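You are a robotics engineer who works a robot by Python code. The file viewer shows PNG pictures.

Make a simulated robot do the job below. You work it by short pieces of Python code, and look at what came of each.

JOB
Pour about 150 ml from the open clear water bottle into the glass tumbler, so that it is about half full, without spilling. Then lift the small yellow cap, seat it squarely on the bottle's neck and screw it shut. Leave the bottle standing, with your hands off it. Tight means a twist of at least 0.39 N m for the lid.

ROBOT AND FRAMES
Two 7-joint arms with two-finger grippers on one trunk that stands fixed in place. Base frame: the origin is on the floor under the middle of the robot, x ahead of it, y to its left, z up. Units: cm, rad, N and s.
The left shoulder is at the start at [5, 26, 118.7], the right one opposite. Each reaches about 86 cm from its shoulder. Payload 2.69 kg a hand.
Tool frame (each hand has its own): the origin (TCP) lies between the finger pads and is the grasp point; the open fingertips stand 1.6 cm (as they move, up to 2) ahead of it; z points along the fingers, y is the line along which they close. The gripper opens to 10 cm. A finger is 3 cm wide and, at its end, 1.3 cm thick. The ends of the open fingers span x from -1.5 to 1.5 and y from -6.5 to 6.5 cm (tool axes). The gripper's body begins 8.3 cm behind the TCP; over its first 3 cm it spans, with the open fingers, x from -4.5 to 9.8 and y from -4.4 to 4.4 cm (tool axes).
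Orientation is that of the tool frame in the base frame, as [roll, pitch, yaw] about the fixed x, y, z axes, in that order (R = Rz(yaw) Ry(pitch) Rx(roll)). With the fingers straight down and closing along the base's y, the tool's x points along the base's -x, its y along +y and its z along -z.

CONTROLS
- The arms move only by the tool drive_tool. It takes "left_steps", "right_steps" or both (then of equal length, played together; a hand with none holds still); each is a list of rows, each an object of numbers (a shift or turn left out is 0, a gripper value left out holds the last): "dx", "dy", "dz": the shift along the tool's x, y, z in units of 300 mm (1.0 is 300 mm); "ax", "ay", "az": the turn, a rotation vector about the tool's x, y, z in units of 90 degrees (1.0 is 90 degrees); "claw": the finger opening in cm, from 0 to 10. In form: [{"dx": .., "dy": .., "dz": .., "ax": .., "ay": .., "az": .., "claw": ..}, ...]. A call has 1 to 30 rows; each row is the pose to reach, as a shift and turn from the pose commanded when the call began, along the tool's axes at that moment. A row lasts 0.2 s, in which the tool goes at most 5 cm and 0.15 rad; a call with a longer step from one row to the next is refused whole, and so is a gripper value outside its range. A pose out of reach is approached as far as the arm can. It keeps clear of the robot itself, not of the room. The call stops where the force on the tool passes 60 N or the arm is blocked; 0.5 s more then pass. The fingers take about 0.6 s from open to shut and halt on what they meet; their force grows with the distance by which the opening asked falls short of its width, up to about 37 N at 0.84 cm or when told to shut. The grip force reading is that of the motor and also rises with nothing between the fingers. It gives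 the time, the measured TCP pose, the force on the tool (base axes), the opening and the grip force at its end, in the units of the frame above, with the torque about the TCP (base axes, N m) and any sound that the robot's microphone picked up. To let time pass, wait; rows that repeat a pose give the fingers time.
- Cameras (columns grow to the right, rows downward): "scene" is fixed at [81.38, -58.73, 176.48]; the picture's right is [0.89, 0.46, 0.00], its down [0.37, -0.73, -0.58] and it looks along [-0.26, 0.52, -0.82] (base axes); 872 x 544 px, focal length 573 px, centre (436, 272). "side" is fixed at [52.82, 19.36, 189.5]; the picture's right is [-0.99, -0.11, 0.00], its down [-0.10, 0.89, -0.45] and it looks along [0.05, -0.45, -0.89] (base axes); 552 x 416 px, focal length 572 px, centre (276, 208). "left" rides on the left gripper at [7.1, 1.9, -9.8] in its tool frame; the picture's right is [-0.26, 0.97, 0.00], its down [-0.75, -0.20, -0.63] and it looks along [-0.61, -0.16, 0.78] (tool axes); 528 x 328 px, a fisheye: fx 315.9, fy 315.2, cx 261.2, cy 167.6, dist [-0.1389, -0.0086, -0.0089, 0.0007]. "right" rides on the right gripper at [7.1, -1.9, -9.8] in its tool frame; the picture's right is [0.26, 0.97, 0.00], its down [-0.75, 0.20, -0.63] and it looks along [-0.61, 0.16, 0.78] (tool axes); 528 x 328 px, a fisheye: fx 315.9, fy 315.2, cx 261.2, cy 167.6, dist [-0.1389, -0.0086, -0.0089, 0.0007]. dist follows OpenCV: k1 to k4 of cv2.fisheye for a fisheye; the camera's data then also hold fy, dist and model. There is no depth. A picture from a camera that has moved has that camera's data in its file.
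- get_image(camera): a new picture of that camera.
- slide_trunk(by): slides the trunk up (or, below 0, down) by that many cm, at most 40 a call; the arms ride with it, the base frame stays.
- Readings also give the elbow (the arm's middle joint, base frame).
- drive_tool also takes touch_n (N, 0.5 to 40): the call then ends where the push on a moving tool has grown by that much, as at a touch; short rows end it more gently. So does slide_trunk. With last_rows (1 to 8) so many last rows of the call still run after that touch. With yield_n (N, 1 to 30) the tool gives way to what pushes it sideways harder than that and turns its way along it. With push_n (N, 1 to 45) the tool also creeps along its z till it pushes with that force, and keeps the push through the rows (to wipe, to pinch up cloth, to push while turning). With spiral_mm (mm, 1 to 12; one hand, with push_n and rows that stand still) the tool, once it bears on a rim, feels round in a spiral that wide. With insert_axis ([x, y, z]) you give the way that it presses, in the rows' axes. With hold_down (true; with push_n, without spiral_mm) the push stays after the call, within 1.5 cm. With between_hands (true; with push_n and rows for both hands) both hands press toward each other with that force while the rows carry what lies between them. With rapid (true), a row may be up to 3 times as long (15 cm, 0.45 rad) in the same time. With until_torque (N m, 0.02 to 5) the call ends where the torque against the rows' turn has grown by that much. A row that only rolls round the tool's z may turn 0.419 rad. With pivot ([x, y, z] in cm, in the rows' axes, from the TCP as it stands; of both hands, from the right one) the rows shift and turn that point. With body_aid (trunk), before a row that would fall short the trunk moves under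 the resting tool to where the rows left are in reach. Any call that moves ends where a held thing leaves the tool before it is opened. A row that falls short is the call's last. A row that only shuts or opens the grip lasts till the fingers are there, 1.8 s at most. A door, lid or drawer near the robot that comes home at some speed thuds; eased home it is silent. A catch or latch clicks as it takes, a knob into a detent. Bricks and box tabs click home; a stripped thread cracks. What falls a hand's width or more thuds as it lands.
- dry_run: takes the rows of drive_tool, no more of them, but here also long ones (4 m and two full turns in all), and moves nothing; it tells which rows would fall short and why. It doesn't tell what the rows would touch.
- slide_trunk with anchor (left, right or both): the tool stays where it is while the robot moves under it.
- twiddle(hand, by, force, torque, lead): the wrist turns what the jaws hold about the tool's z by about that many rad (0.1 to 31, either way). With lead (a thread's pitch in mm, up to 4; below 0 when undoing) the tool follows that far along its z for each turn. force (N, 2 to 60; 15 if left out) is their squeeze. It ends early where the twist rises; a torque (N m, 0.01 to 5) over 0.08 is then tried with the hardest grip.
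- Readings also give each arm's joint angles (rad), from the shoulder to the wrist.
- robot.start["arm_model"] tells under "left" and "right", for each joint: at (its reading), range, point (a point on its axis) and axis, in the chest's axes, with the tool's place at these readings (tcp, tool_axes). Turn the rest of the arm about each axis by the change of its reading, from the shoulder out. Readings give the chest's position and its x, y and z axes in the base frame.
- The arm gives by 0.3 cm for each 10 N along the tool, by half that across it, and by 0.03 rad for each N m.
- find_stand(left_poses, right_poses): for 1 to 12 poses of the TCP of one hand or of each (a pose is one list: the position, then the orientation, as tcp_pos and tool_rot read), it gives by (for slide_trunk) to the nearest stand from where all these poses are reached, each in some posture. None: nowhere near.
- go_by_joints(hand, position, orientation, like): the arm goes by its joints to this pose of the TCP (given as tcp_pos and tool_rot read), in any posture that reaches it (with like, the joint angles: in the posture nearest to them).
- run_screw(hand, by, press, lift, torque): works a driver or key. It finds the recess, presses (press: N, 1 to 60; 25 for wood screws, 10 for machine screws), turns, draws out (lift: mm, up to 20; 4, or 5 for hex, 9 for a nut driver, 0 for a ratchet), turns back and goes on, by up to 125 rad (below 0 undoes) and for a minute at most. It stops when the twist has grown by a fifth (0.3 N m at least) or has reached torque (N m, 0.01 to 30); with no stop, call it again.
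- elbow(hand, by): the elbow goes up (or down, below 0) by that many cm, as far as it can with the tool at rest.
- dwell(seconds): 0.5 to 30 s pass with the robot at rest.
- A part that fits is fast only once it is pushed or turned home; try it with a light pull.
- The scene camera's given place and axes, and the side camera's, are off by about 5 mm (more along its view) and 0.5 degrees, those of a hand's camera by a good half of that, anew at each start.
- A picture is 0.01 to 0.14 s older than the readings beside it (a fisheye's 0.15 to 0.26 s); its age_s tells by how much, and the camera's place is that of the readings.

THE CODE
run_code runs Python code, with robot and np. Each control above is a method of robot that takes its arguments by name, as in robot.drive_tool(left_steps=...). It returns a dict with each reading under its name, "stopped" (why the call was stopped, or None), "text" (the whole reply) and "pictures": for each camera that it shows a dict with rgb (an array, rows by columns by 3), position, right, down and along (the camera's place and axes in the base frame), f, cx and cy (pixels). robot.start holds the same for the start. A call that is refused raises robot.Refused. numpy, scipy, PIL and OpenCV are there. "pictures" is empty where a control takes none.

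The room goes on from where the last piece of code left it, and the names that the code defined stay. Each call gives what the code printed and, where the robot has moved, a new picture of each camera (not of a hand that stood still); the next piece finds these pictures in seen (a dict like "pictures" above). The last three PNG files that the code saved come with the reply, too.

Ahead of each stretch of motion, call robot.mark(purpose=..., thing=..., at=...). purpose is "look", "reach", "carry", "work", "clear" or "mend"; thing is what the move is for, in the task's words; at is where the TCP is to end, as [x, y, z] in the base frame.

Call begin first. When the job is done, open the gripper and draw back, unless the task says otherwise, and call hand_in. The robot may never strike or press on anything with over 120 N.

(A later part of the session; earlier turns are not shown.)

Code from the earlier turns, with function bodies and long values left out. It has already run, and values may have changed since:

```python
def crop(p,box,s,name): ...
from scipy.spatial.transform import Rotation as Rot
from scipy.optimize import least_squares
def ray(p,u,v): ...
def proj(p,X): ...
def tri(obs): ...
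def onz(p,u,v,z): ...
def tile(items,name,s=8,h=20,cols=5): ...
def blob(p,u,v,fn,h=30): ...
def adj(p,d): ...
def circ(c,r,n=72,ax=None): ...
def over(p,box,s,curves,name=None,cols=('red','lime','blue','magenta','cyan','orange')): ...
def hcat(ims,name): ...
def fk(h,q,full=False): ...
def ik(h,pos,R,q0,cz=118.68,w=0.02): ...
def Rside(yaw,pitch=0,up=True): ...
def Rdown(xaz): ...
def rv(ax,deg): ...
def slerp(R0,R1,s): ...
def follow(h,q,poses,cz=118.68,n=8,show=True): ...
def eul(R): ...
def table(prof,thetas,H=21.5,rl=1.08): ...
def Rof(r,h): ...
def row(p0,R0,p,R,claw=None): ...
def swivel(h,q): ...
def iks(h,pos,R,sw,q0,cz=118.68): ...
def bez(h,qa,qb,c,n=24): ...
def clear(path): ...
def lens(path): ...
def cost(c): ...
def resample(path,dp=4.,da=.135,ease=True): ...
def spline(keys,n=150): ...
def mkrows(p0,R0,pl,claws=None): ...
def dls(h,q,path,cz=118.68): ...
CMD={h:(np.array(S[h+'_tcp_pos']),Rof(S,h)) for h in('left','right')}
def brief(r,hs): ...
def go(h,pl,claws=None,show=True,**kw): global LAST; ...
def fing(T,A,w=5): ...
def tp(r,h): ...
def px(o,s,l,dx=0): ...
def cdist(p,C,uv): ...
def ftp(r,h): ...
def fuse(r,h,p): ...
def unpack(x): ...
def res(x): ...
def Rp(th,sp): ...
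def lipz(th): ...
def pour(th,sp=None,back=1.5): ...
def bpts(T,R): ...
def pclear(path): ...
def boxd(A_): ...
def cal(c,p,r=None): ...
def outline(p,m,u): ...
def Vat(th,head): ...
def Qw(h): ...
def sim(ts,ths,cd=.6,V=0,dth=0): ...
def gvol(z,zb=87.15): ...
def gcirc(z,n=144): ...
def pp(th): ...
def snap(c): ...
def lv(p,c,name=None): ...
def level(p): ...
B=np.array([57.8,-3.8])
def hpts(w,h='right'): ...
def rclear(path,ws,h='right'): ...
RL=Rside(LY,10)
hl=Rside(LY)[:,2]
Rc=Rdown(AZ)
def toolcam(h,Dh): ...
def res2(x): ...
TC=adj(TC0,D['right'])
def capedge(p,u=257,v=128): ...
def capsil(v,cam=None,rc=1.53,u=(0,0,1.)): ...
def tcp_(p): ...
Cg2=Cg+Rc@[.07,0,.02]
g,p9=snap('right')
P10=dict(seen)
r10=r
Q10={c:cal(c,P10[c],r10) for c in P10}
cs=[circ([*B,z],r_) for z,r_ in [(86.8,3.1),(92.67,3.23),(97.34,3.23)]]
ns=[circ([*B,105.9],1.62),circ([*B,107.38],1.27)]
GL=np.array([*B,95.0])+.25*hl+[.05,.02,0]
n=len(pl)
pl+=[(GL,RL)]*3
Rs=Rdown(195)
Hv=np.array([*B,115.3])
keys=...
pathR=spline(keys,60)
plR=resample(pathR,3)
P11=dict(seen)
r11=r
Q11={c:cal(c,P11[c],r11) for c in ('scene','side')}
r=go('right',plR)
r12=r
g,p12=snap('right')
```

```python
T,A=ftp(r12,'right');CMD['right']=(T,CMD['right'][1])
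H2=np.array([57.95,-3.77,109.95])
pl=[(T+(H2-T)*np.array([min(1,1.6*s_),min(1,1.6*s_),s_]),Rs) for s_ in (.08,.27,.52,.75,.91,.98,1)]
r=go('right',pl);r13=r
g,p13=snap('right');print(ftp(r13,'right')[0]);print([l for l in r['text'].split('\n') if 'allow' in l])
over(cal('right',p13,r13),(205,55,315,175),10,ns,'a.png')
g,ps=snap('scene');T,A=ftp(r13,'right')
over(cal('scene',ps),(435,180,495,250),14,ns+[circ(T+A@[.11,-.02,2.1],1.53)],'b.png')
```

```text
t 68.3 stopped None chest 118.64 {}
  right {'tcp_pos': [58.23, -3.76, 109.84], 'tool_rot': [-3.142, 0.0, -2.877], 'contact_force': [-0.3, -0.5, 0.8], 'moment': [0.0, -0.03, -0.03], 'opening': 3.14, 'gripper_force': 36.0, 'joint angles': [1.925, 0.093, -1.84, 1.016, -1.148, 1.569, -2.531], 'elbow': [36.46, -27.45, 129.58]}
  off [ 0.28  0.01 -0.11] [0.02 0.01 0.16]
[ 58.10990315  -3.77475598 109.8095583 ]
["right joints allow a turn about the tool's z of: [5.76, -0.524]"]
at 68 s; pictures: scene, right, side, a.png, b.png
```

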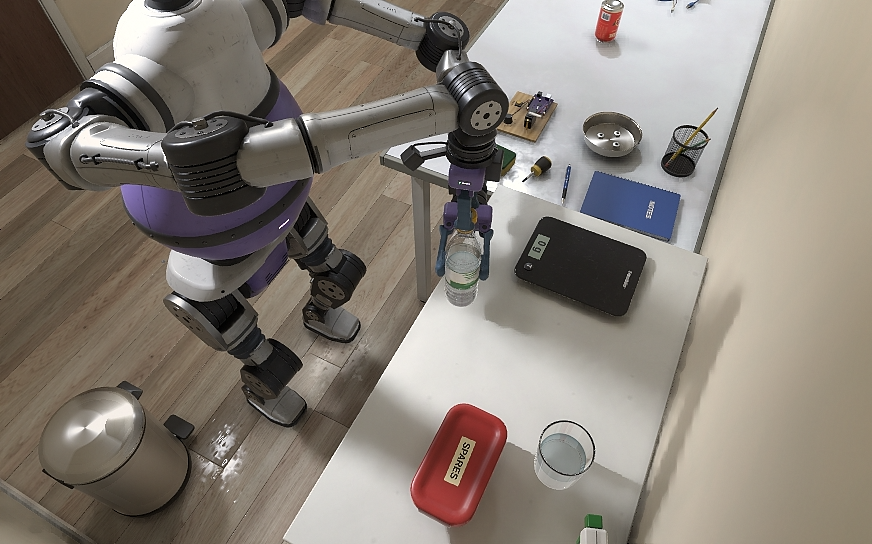

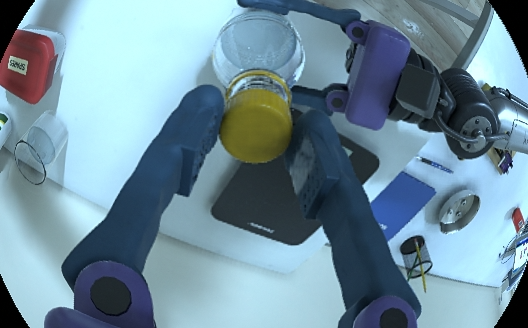

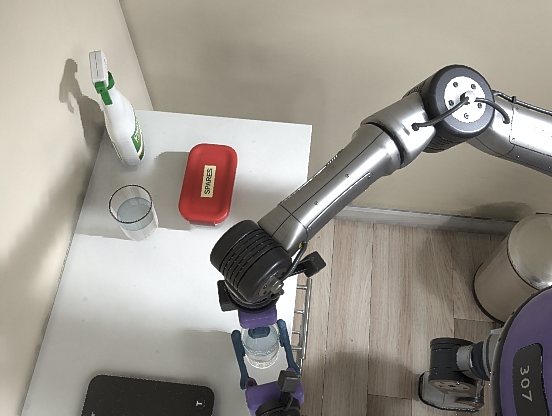

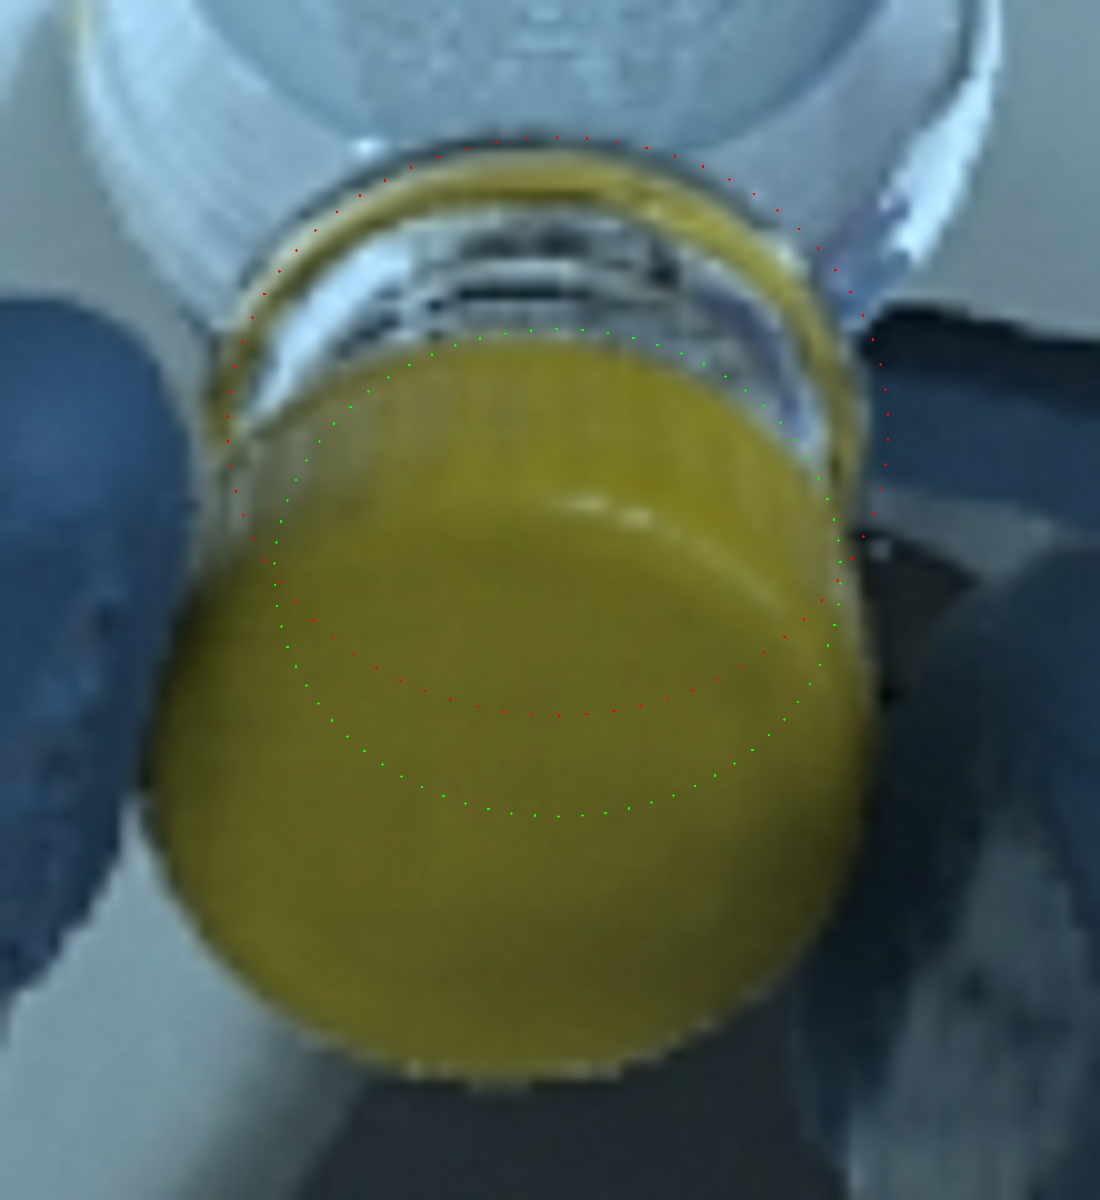

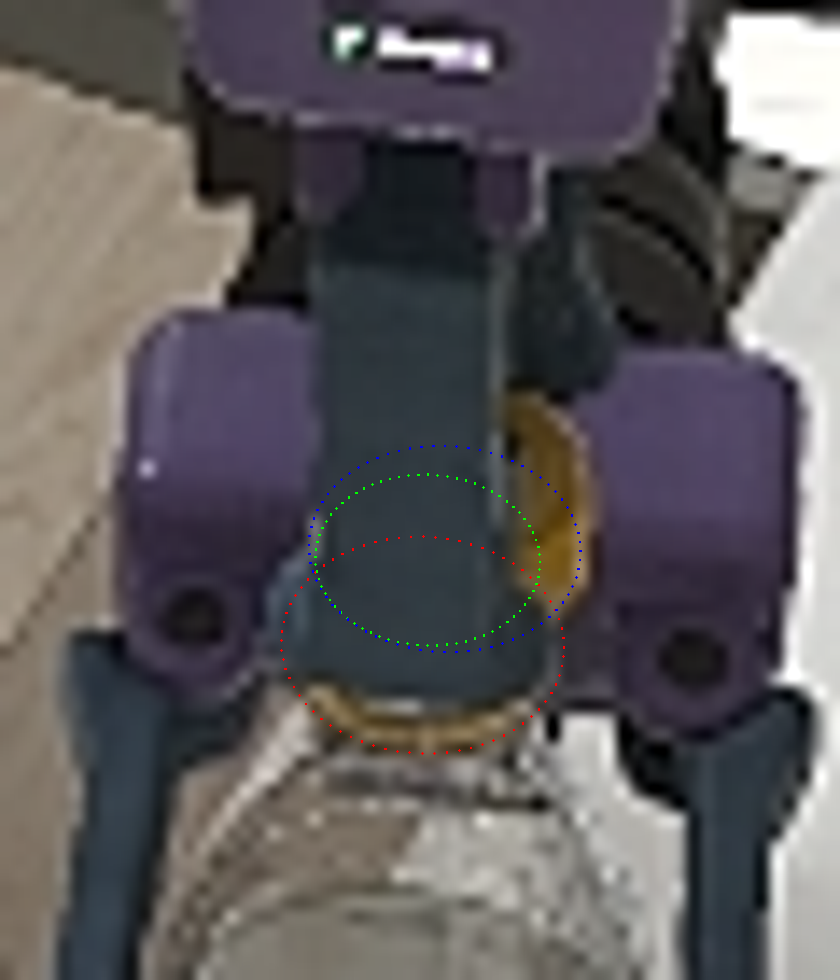

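```python
RG13=px((205,55),10,[(208,410),(220,345),(255,275),(310,218),(380,178),(460,158),(540,152),(620,160),(700,192),(770,243),(825,310),(855,380),(862,440)])
RG12=px((195,30),8,[(298,290),(310,230),(345,175),(400,135),(450,120),(500,117),(560,124),(620,155),(665,205),(688,260),(692,300),(684,350)])
for nm,e,r_ in [('12',RG12,r12),('13',RG13,r13)]:
    T,A=ftp(r_,'right')
    for zr in (105.8,105.95):
        f_=least_squares(lambda v:cdist(TC,circ([v[0],v[1],T[2]-zr],v[2]),e),[0,0,1.6]);print(nm,zr,f_.x.round(3),np.abs(f_.fun).mean().round(2),(T+A@[*f_.x[:2],0]).round(2))
e=capedge(p9)
for zc in (2.05,2.15):
    f_=least_squares(lambda v:cdist(TC,capsil([v[0],v[1],zc],rc=v[2]),e),[0,0,1.53],loss='soft_l1',f_scale=.4);print('cap',zc,f_.x.round(3))
```

```text
12 105.8 [-0.193 -0.011  1.636] 0.14 [ 57.85  -3.7  115.45]
12 105.95 [-0.138 -0.023  1.623] 0.14 [ 57.8   -3.72 115.45]
13 105.8 [0.165 0.025 1.626] 0.22 [ 57.94  -3.79 109.81]
13 105.95 [0.239 0.006 1.609] 0.22 [ 57.88  -3.83 109.81]
cap 2.05 [ 0.134 -0.039  1.548]
cap 2.15 [ 0.073 -0.024  1.564]
at 68 s; pictures: none, as the robot has not moved
```

```python
T0=CMD['right'][0];off=Rs@[.13,.04,0]
robot.mark(purpose='carry',thing='yellow cap',at=(T0+off-[0,0,1.2]).round(1).tolist())
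pl=[(T0+off-[0,0,z_],Rs) for z_ in np.arange(.1,1.61,.1)]
r=go('right',pl,touch_n=4);r14=r;brief(r,['left'])
g,p14=snap('right');print(ftp(r14,'right')[0])
T,A=ftp(r14,'right')
over(tcp_(p14),(205,55,315,175),10,[capsil([.11,-.03,2.1],rc=1.555),circ([.11,-.03,T[2]-105.88],1.62)],'a.png')
```

```text
t 70.2 stopped stopped in row 7 (right hand): the force on the tool changed by as much as was asked; the commanded pose now lies on the row's line, as far along as the tool got chest 118.63 {}
  right {'tcp_pos': [57.91, -3.83, 109.63], 'tool_rot': [-3.142, -0.002, -2.876], 'contact_force': [-0.1, -0.4, -0.2], 'moment': [-0.03, 0.0, 0.01], 'opening': 3.14, 'gripper_force': 35.8, 'joint angles': [1.923, 0.099, -1.838, 1.033, -1.152, 1.564, -2.52], 'elbow': [36.19, -27.29, 129.18]}
  off [ 0.1  -0.06  1.28] [-0.01  0.12  0.22]
t 70.2 stopped stopped in row 7 (right hand): the force on the tool changed by as much as was asked; the commanded pose now lies on the row's line, as far along as the tool got chest 118.63 {}
  left {'tcp_pos': [57.92, -4.0, 95.21], 'tool_rot': [-3.118, -1.4, -1.243], 'contact_force': [0.1, -0.1, 1.7], 'moment': [0.07, -0.06, -0.01], 'opening': 5.96, 'gripper_force': 22.1, 'joint angles': [1.122, 0.494, -1.513, 1.45, -0.276, 0.232, -1.719], 'elbow': [31.81, 39.86, 105.85]}
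[ 57.84879481  -3.77562911 109.57979653]
at 70 s; pictures: scene, side, a.png
```

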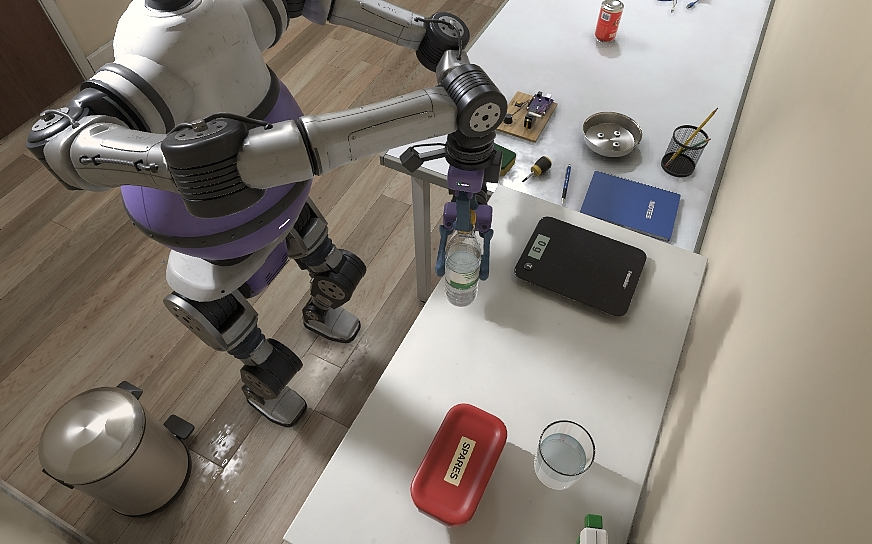

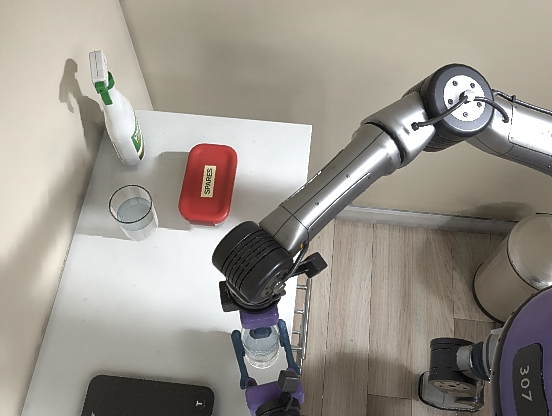

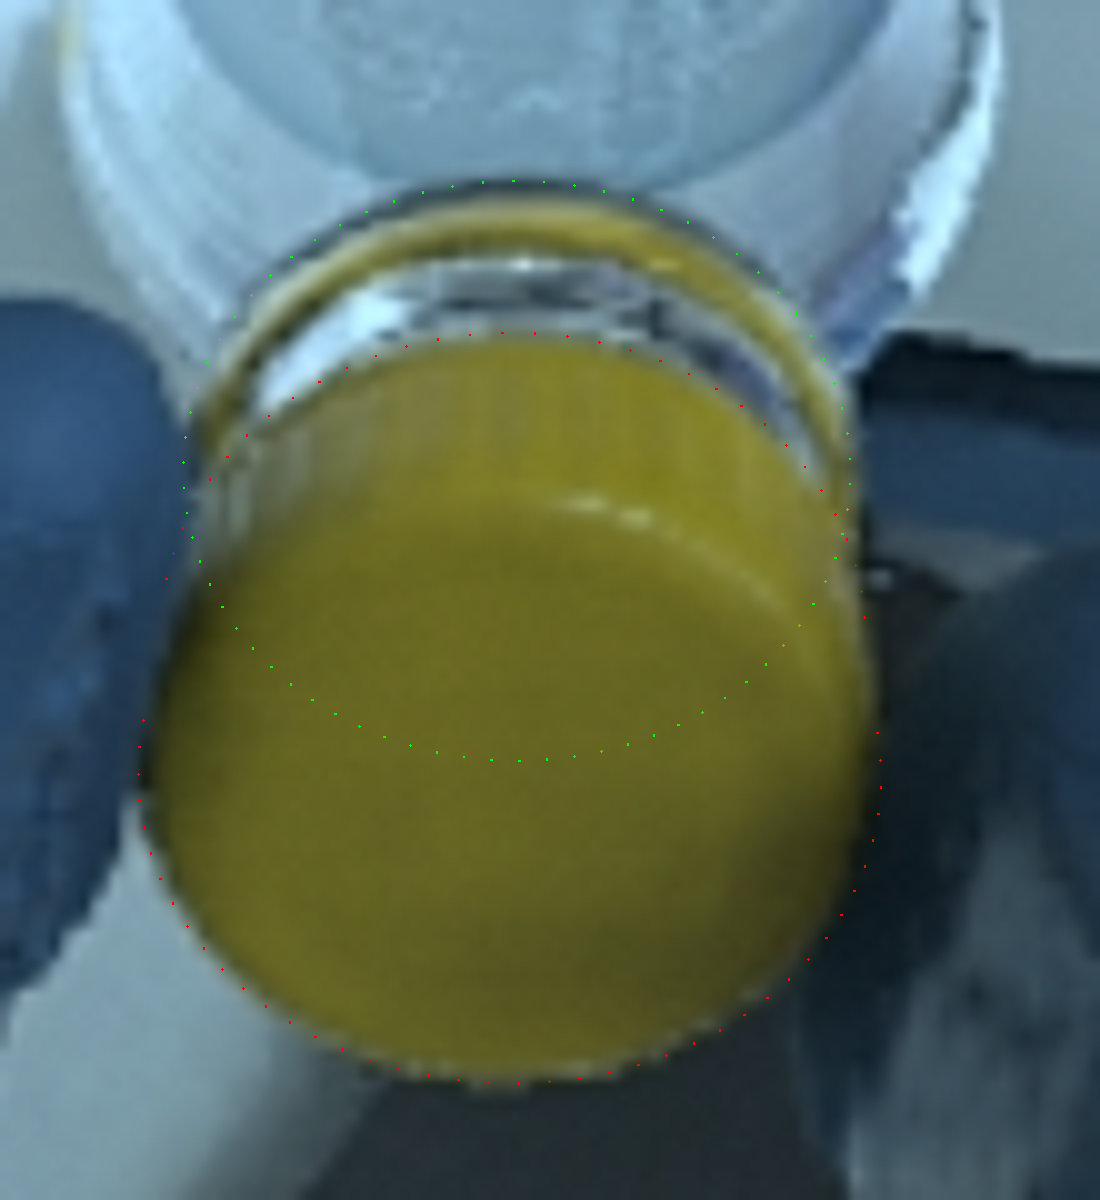

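```python
RG14=px((205,55),10,[(199,430),(240,335),(300,268),(380,222),(460,202),(530,197),(620,208),(700,243),(770,300),(825,380),(851,460)])
f_=least_squares(lambda v:cdist(TC,circ([v[0],v[1],T[2]-105.88],1.617),RG14),[0,0]);print(f_.x.round(3),f_.fun.round(1))
T0=CMD['right'][0];CMD['right']=(T0,Rs)
off=Rs@np.r_[(f_.x-[.11,-.03])*.8,0];print(off)
pl=[(T0+off-[0,0,z_],Rs) for z_ in np.r_[-.04,-.04,np.arange(.06,1.3,.1)]]
r=go('right',pl,touch_n=5);r15=r;brief(r,['left'])
g,p15=snap('right');T,A=ftp(r15,'right');print(T)
over(tcp_(p15),(205,55,315,175),10,[capsil([.11,-.03,2.1],rc=1.555),circ([.11,-.03,T[2]-105.88],1.62)],'a.png')
```

```text
[0.038 0.008] [ 0.4  0.2 -0.1 -0.2  0.  -0.  -0.3 -0.   0.3  0.4 -0. ]
[0.0475494  0.04394327 0.        ]
t 72.0 stopped stopped in row 7 (right hand): the force on the tool changed by as much as was asked; the commanded pose now lies on the row's line, as far along as the tool got chest 118.63 {}
  right {'tcp_pos': [57.96, -3.78, 109.66], 'tool_rot': [-3.142, -0.002, -2.876], 'contact_force': [0.2, 0.1, 0.3], 'moment': [-0.04, 0.02, 0.01], 'opening': 3.14, 'gripper_force': 35.8, 'joint angles': [1.923, 0.098, -1.838, 1.028, -1.154, 1.566, -2.522], 'elbow': [36.14, -27.58, 129.47]}
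  off [0.   0.01 1.29] [-0.01  0.12  0.22]
t 72.0 stopped stopped in row 7 (right hand): the force on the tool changed by as much as was asked; the commanded pose now lies on the row's line, as far along as the tool got chest 118.63 {}
  left {'tcp_pos': [57.92, -3.99, 95.22], 'tool_rot': [-3.12, -1.402, -1.239], 'contact_force': [0.3, -0.6, 0.0], 'moment': [0.04, -0.07, -0.02], 'opening': 5.96, 'gripper_force': 21.9, 'joint angles': [1.122, 0.494, -1.513, 1.45, -0.274, 0.232, -1.721], 'elbow': [31.81, 39.86, 105.85]}
[ 57.94453724  -3.81204302 109.62793248]
at 72 s; pictures: scene, side, a.png
```

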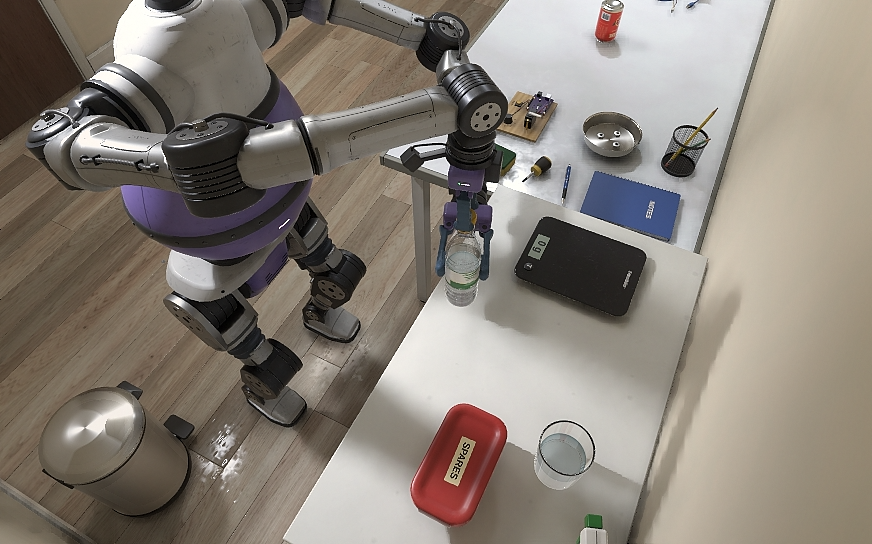

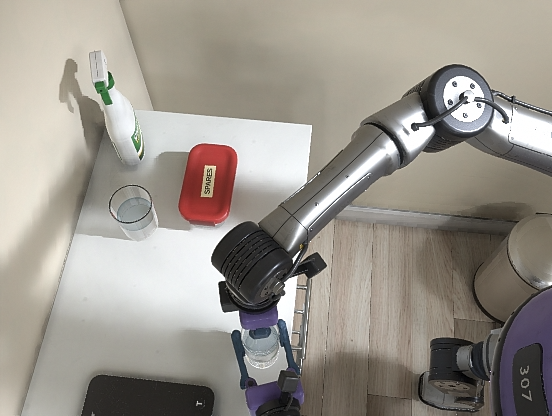

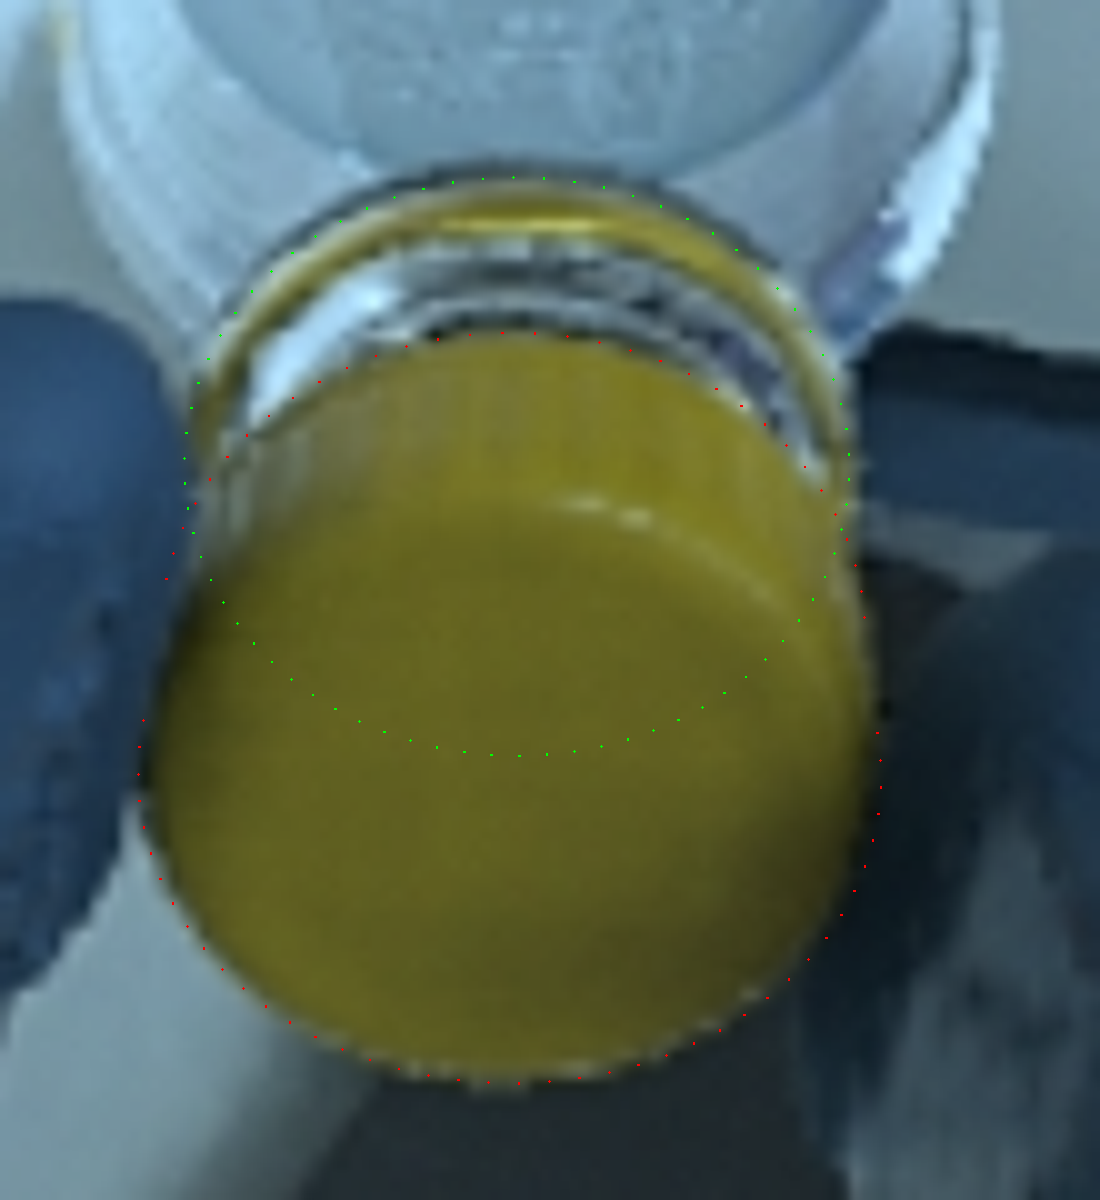

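```python
robot.mark(purpose='work',thing='yellow cap',at=[57.95,-3.8,108.8])
r=robot.drive_tool(right_steps=[{'dz':0.0}]*3,push_n=8,spiral_mm=3);r16=r;brief(r,['right','left']);print(r['text'][:300],'...',r['text'][-400:])
g,p16=snap('right');T,A=ftp(r16,'right');print(T)
over(tcp_(p16),(205,55,315,175),10,[capsil([.11,-.03,2.1],rc=1.555),circ([.11,-.03,T[2]-105.88],1.62)],'a.png')
```

```text
t 89.5 stopped None chest 118.64 {}
  right {'tcp_pos': [57.82, -3.53, 109.0], 'tool_rot': [-3.137, 0.003, -2.887], 'contact_force': [-1.2, -3.7, 7.9], 'mean force': [-1.94, -0.78, 7.57], 'moment': [-0.25, -0.01, 0.03], 'opening': 3.14, 'gripper_force': 35.3, 'joint angles': [1.897, 0.101, -1.808, 1.04, -1.196, 1.569, -2.499], 'elbow': [36.37, -27.33, 128.85]}
  left {'tcp_pos': [57.96, -3.98, 95.14], 'tool_rot': [3.13, -1.405, -1.207], 'contact_force': [0.5, 3.4, 0.2], 'mean force': [2.26, 0.52, 0.05], 'moment': [-0.17, -0.02, -0.02], 'opening': 5.96, 'gripper_force': 22.4, 'joint angles': [1.114, 0.496, -1.503, 1.449, -0.274, 0.239, -1.723], 'elbow': [31.98, 39.91, 105.48]}
t: 89.5
left_tcp_pos: [57.96, -3.98, 95.14]
left_tool_rot: [3.13, -1.405, -1.207]
left_contact_force: [0.5, 3.4, 0.2]
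left_mean force: [2.26, 0.52, 0.05]
left_moment: [-0.17, -0.02, -0.02]
left_opening: 5.96
left_gripper_force: 22.4
left_joint angles: [1.114, 0.496, -1.503, 1.449, -0.274, 0.239, -1. ... 35.3
right_joint angles: [1.897, 0.101, -1.808, 1.04, -1.196, 1.569, -2.499]
right_elbow: [36.37, -27.33, 128.85]
right joints allow a turn about the tool's z of: [5.76, -0.524]
the right tool went since the first touch: [-0.07, 0.16, 0.01]
trunk travel left (down, up): [-24.4, 7.8]
chest position: [-0.01, -0.09, 118.64]
chest axes: [[1.0, 0.0, 0.0006], [0.0, 1.0, 0.0003], [-0.0006, -0.0003, 1.0]]
[ 57.85501959  -3.5771628  108.93824984]
at 90 s; pictures: scene, right, side, a.png
```

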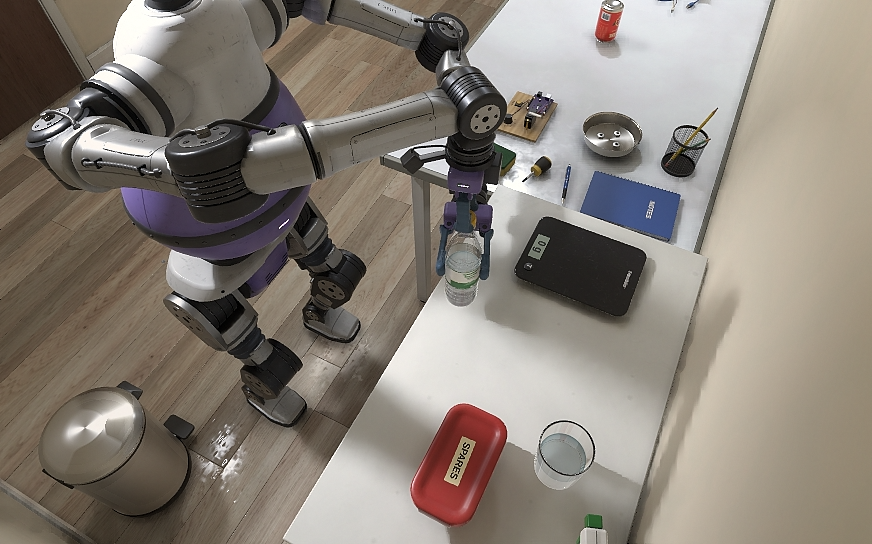

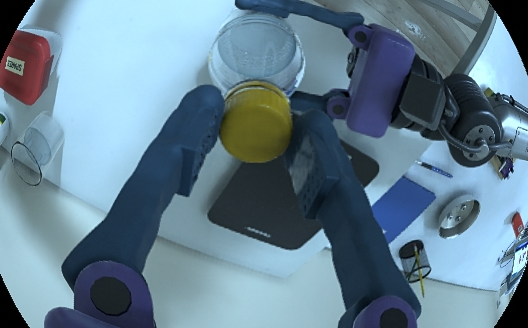

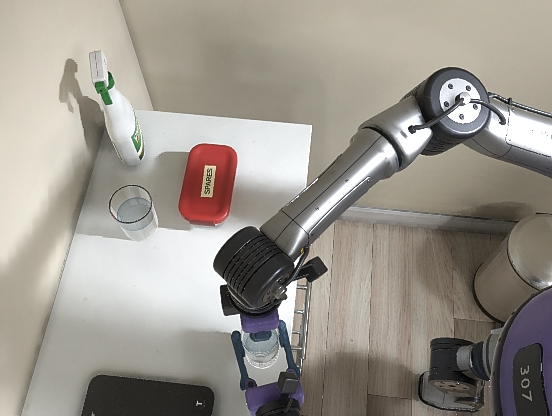

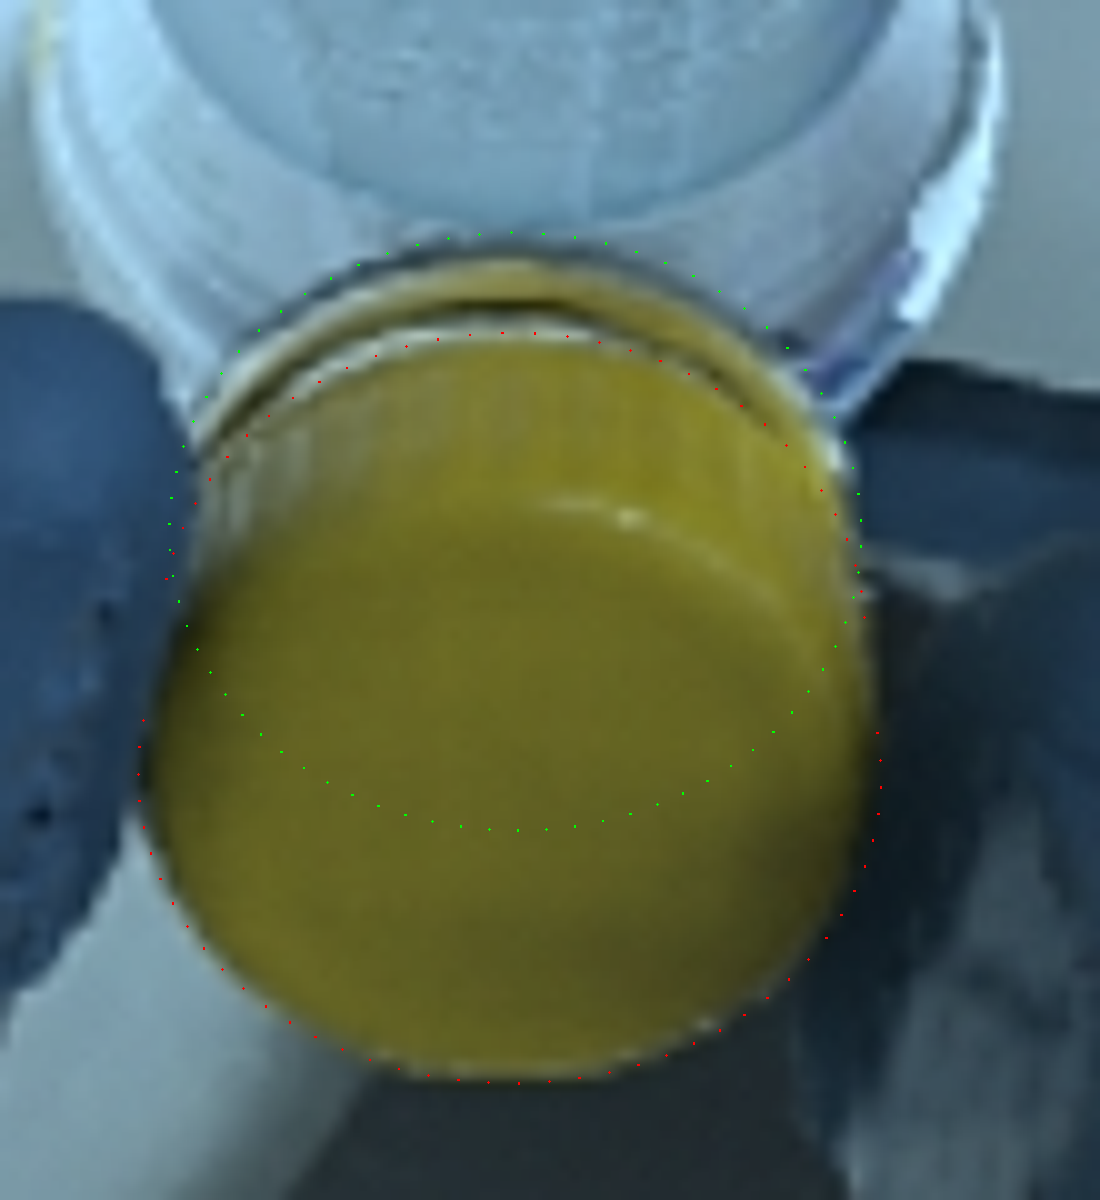

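```python
PV=[.10,-.02,2.0]
def turn(angs,shift=(0,0,0),A=None,**kw):
    sh=np.zeros(3) if A is None else A.T@np.array(shift,float)/30
    rows=[dict(dx=float(sh[0])*min(1,(i+1)/2),dy=float(sh[1])*min(1,(i+1)/2),dz=0.,az=float(a/(np.pi/2))) for i,a in enumerate(angs)]
    r=robot.drive_tool(right_steps=rows,pivot=PV,**kw);brief(r,['right','left'])
    print([l for l in r['text'].split('\n') if not l.startswith(('left_','right_','chest','trunk','t:'))]);print('fused',ftp(r,'right')[0].round(2))
    return r
def look(r):
    g,p=snap('right');T,A=ftp(r,'right');g,ps=snap('scene');g,pd=snap('side')
    hcat([over(tcp_(p),(205,55,315,175),7,[capsil([.11,-.03,2.1],rc=1.555),circ([.11,-.03,T[2]-105.88],1.62)]),over(cal('scene',ps),(435,185,495,255),12,[])],'a.png')
robot.mark(purpose='work',thing='yellow cap',at=[57.9,-3.8,108.6])
r=turn([0,0,0,.05,.15,.3,.45,.6,.75,.9,1.05,1.2,1.35,1.5,1.6,1.65],(.1,-.26,0),A,push_n=6,until_torque=.2);r17=r;look(r)
```

```text
t 93.1 stopped None chest 118.64 {}
  right {'tcp_pos': [57.72, -3.74, 108.84], 'tool_rot': [3.138, 0.005, 1.761], 'contact_force': [-0.4, 0.8, 5.2], 'moment': [-0.04, 0.02, 0.05], 'opening': 3.14, 'gripper_force': 34.8, 'joint angles': [1.953, 0.089, -1.916, 1.047, -1.094, 1.511, -0.887], 'elbow': [36.06, -27.2, 130.16]}
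  left {'tcp_pos': [57.86, -4.01, 95.24], 'tool_rot': [-3.115, -1.398, -1.243], 'contact_force': [0.2, 0.6, -0.2], 'moment': [0.17, -0.01, 0.02], 'opening': 5.96, 'gripper_force': 22.2, 'joint angles': [1.126, 0.496, -1.518, 1.452, -0.276, 0.232, -1.716], 'elbow': [32.07, 39.96, 105.76]}
["right joints allow a turn about the tool's z of: [4.014, -2.094]"]
fused [ 57.8   -3.69 108.86]
at 93 s; pictures: scene, right, side, a.png
```

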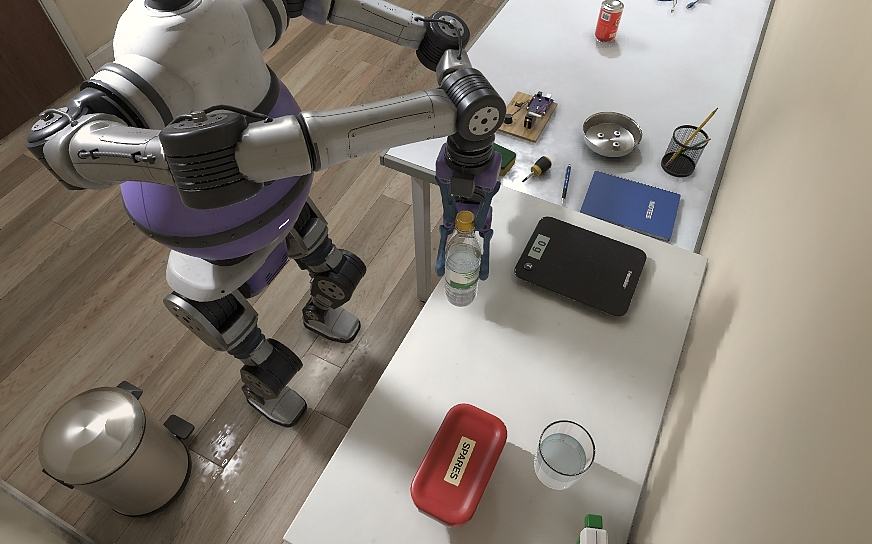

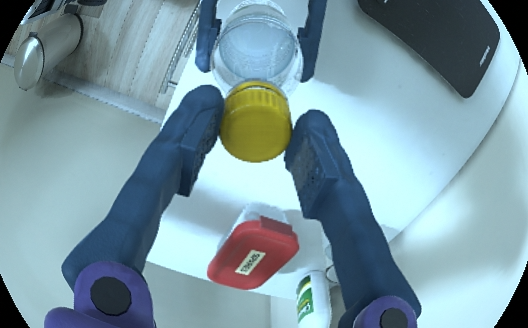

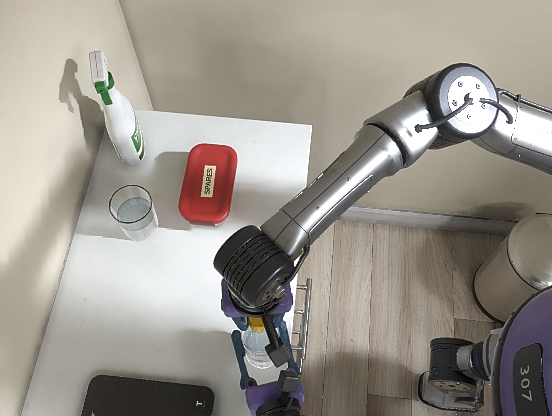

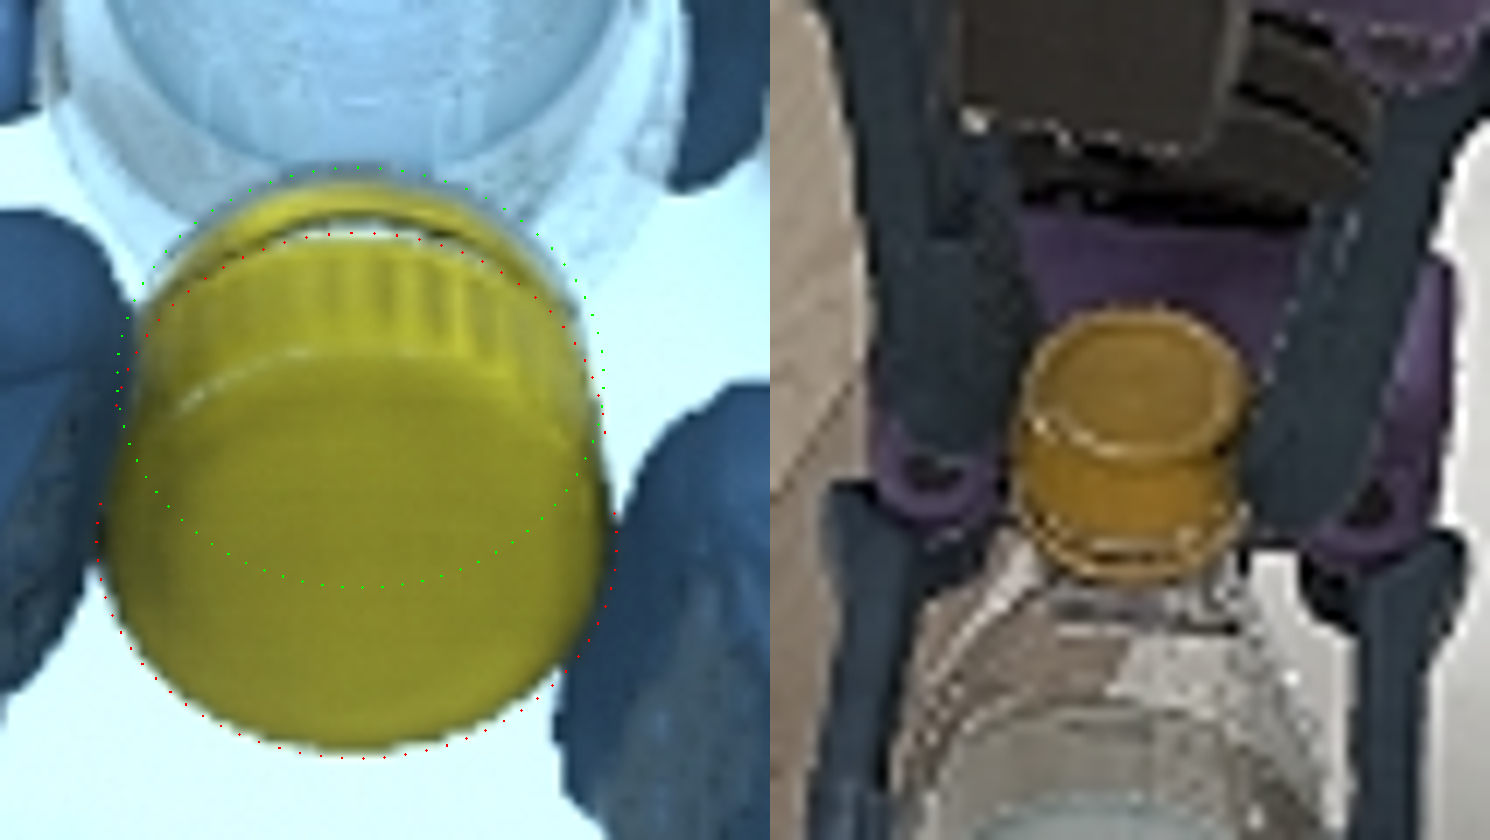

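```python
st=np.r_[.06,.13,np.full(19,.18),.13,.06]
r=turn(np.cumsum(st),push_n=6,until_torque=.2);r18=r;look(r)
```

```text
t 97.1 stopped stopped in row 18 (right hand): the torque grew by the amount asked; the commanded pose is now the measured one chest 118.63 {}
  right {'tcp_pos': [57.72, -3.73, 108.64], 'tool_rot': [-3.14, -0.008, -1.005], 'contact_force': [-0.5, 0.2, 0.4], 'moment': [0.0, 0.04, -0.4], 'opening': 3.14, 'gripper_force': 35.6, 'joint angles': [2.086, 0.019, -2.194, 1.051, -0.817, 1.382, 1.792], 'elbow': [34.15, -24.93, 133.97]}
  left {'tcp_pos': [57.86, -4.09, 95.27], 'tool_rot': [-3.087, -1.403, -1.267], 'contact_force': [0.5, -0.4, -0.2], 'moment': [0.03, -0.13, 0.43], 'opening': 5.96, 'gripper_force': 22.2, 'joint angles': [1.115, 0.497, -1.506, 1.459, -0.279, 0.222, -1.724], 'elbow': [32.01, 39.8, 105.49]}
["right joints allow a turn about the tool's z of: [1.396, -4.887]", 'stopped in row 18 (right hand): the torque grew by the amount asked; the commanded pose is now the measured one']
fused [ 57.75  -3.72 108.66]
at 97 s; pictures: scene, right, side, a.png
```

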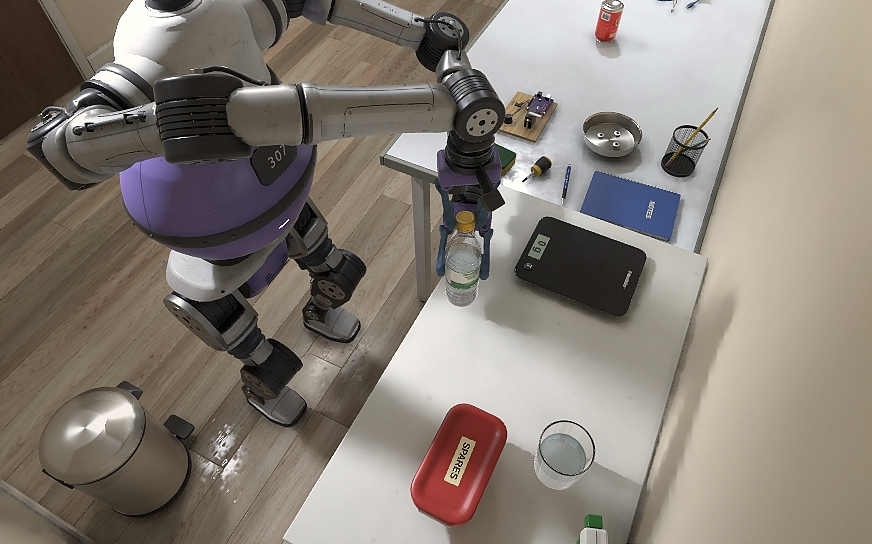

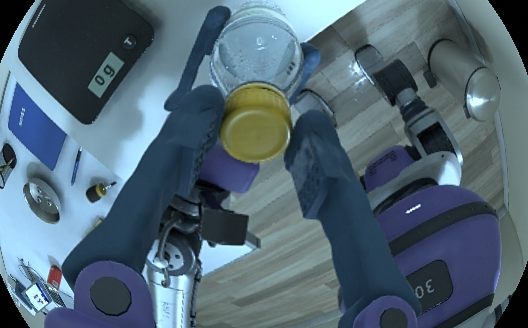

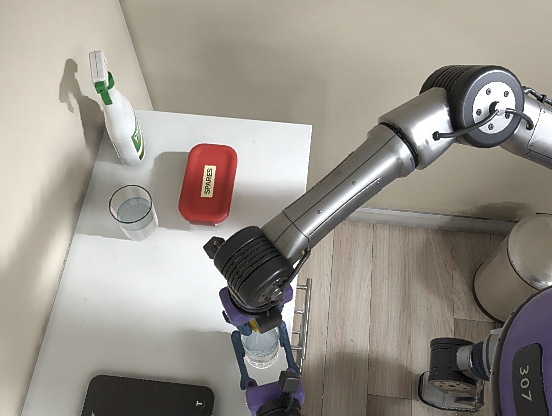

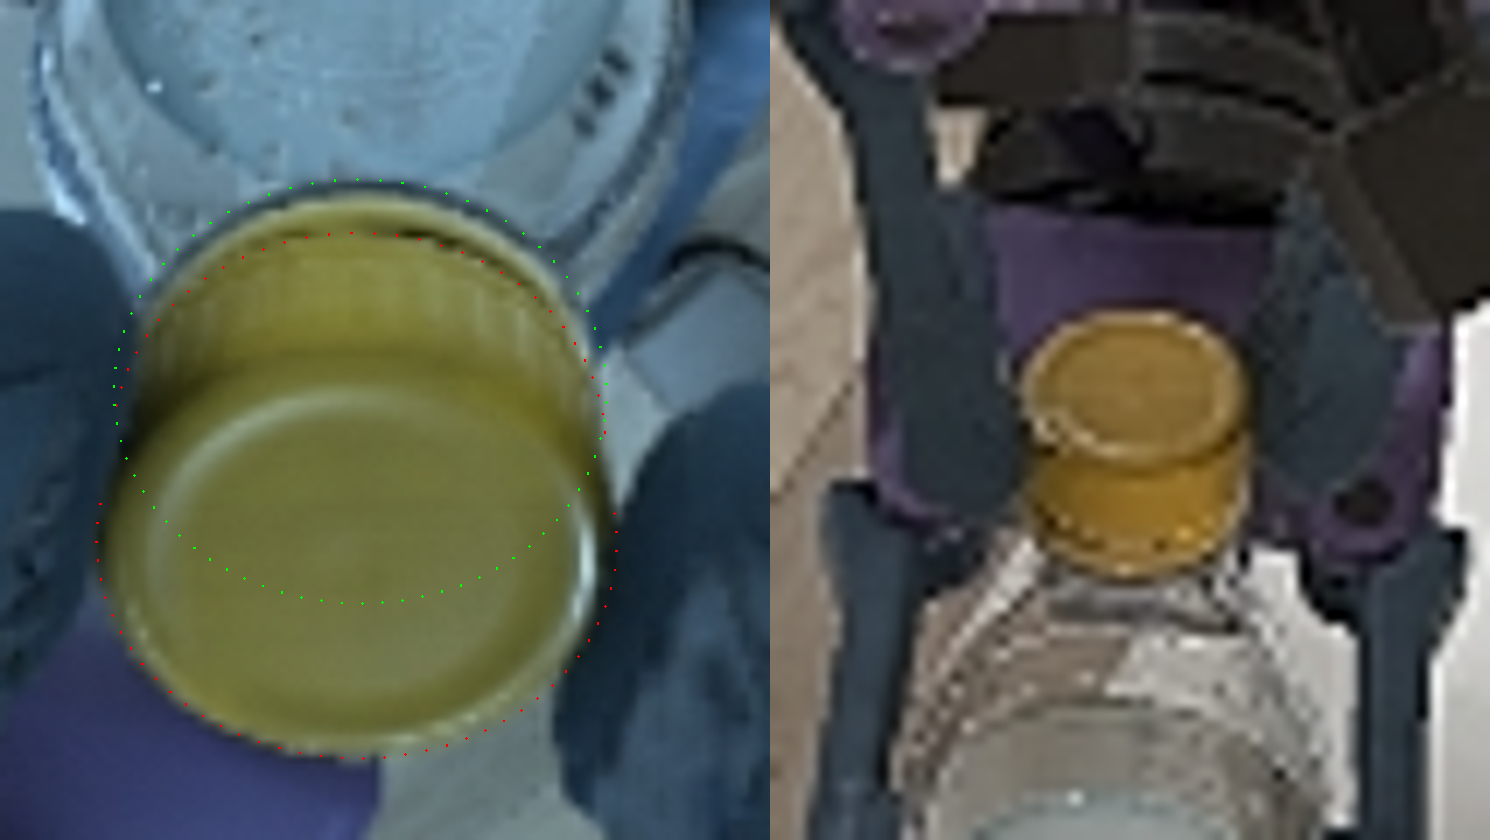

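```python
r=turn(np.arange(1,13)*.022,until_torque=.17);r19=r;look(r)
```

```text
t 98.2 stopped stopped in row 4 (right hand): the torque grew by the amount asked; the commanded pose is now the measured one chest 118.64 {}
  right {'tcp_pos': [57.73, -3.7, 108.64], 'tool_rot': [3.139, -0.006, -1.035], 'contact_force': [0.1, 0.1, -0.9], 'moment': [-0.02, 0.05, -0.13], 'opening': 3.14, 'gripper_force': 35.5, 'joint angles': [2.086, 0.016, -2.196, 1.045, -0.813, 1.388, 1.82], 'elbow': [34.29, -24.9, 133.88]}
  left {'tcp_pos': [57.82, -4.09, 95.27], 'tool_rot': [-3.108, -1.406, -1.263], 'contact_force': [0.2, -0.4, 0.5], 'moment': [0.02, -0.01, 0.14], 'opening': 5.96, 'gripper_force': 22.1, 'joint angles': [1.119, 0.496, -1.506, 1.445, -0.278, 0.253, -1.724], 'elbow': [31.84, 40.08, 105.52]}
["right joints allow a turn about the tool's z of: [1.222, -4.887]", 'stopped in row 4 (right hand): the torque grew by the amount asked; the commanded pose is now the measured one']
fused [ 57.75  -3.72 108.71]
at 98 s; pictures: scene, side, a.png
```

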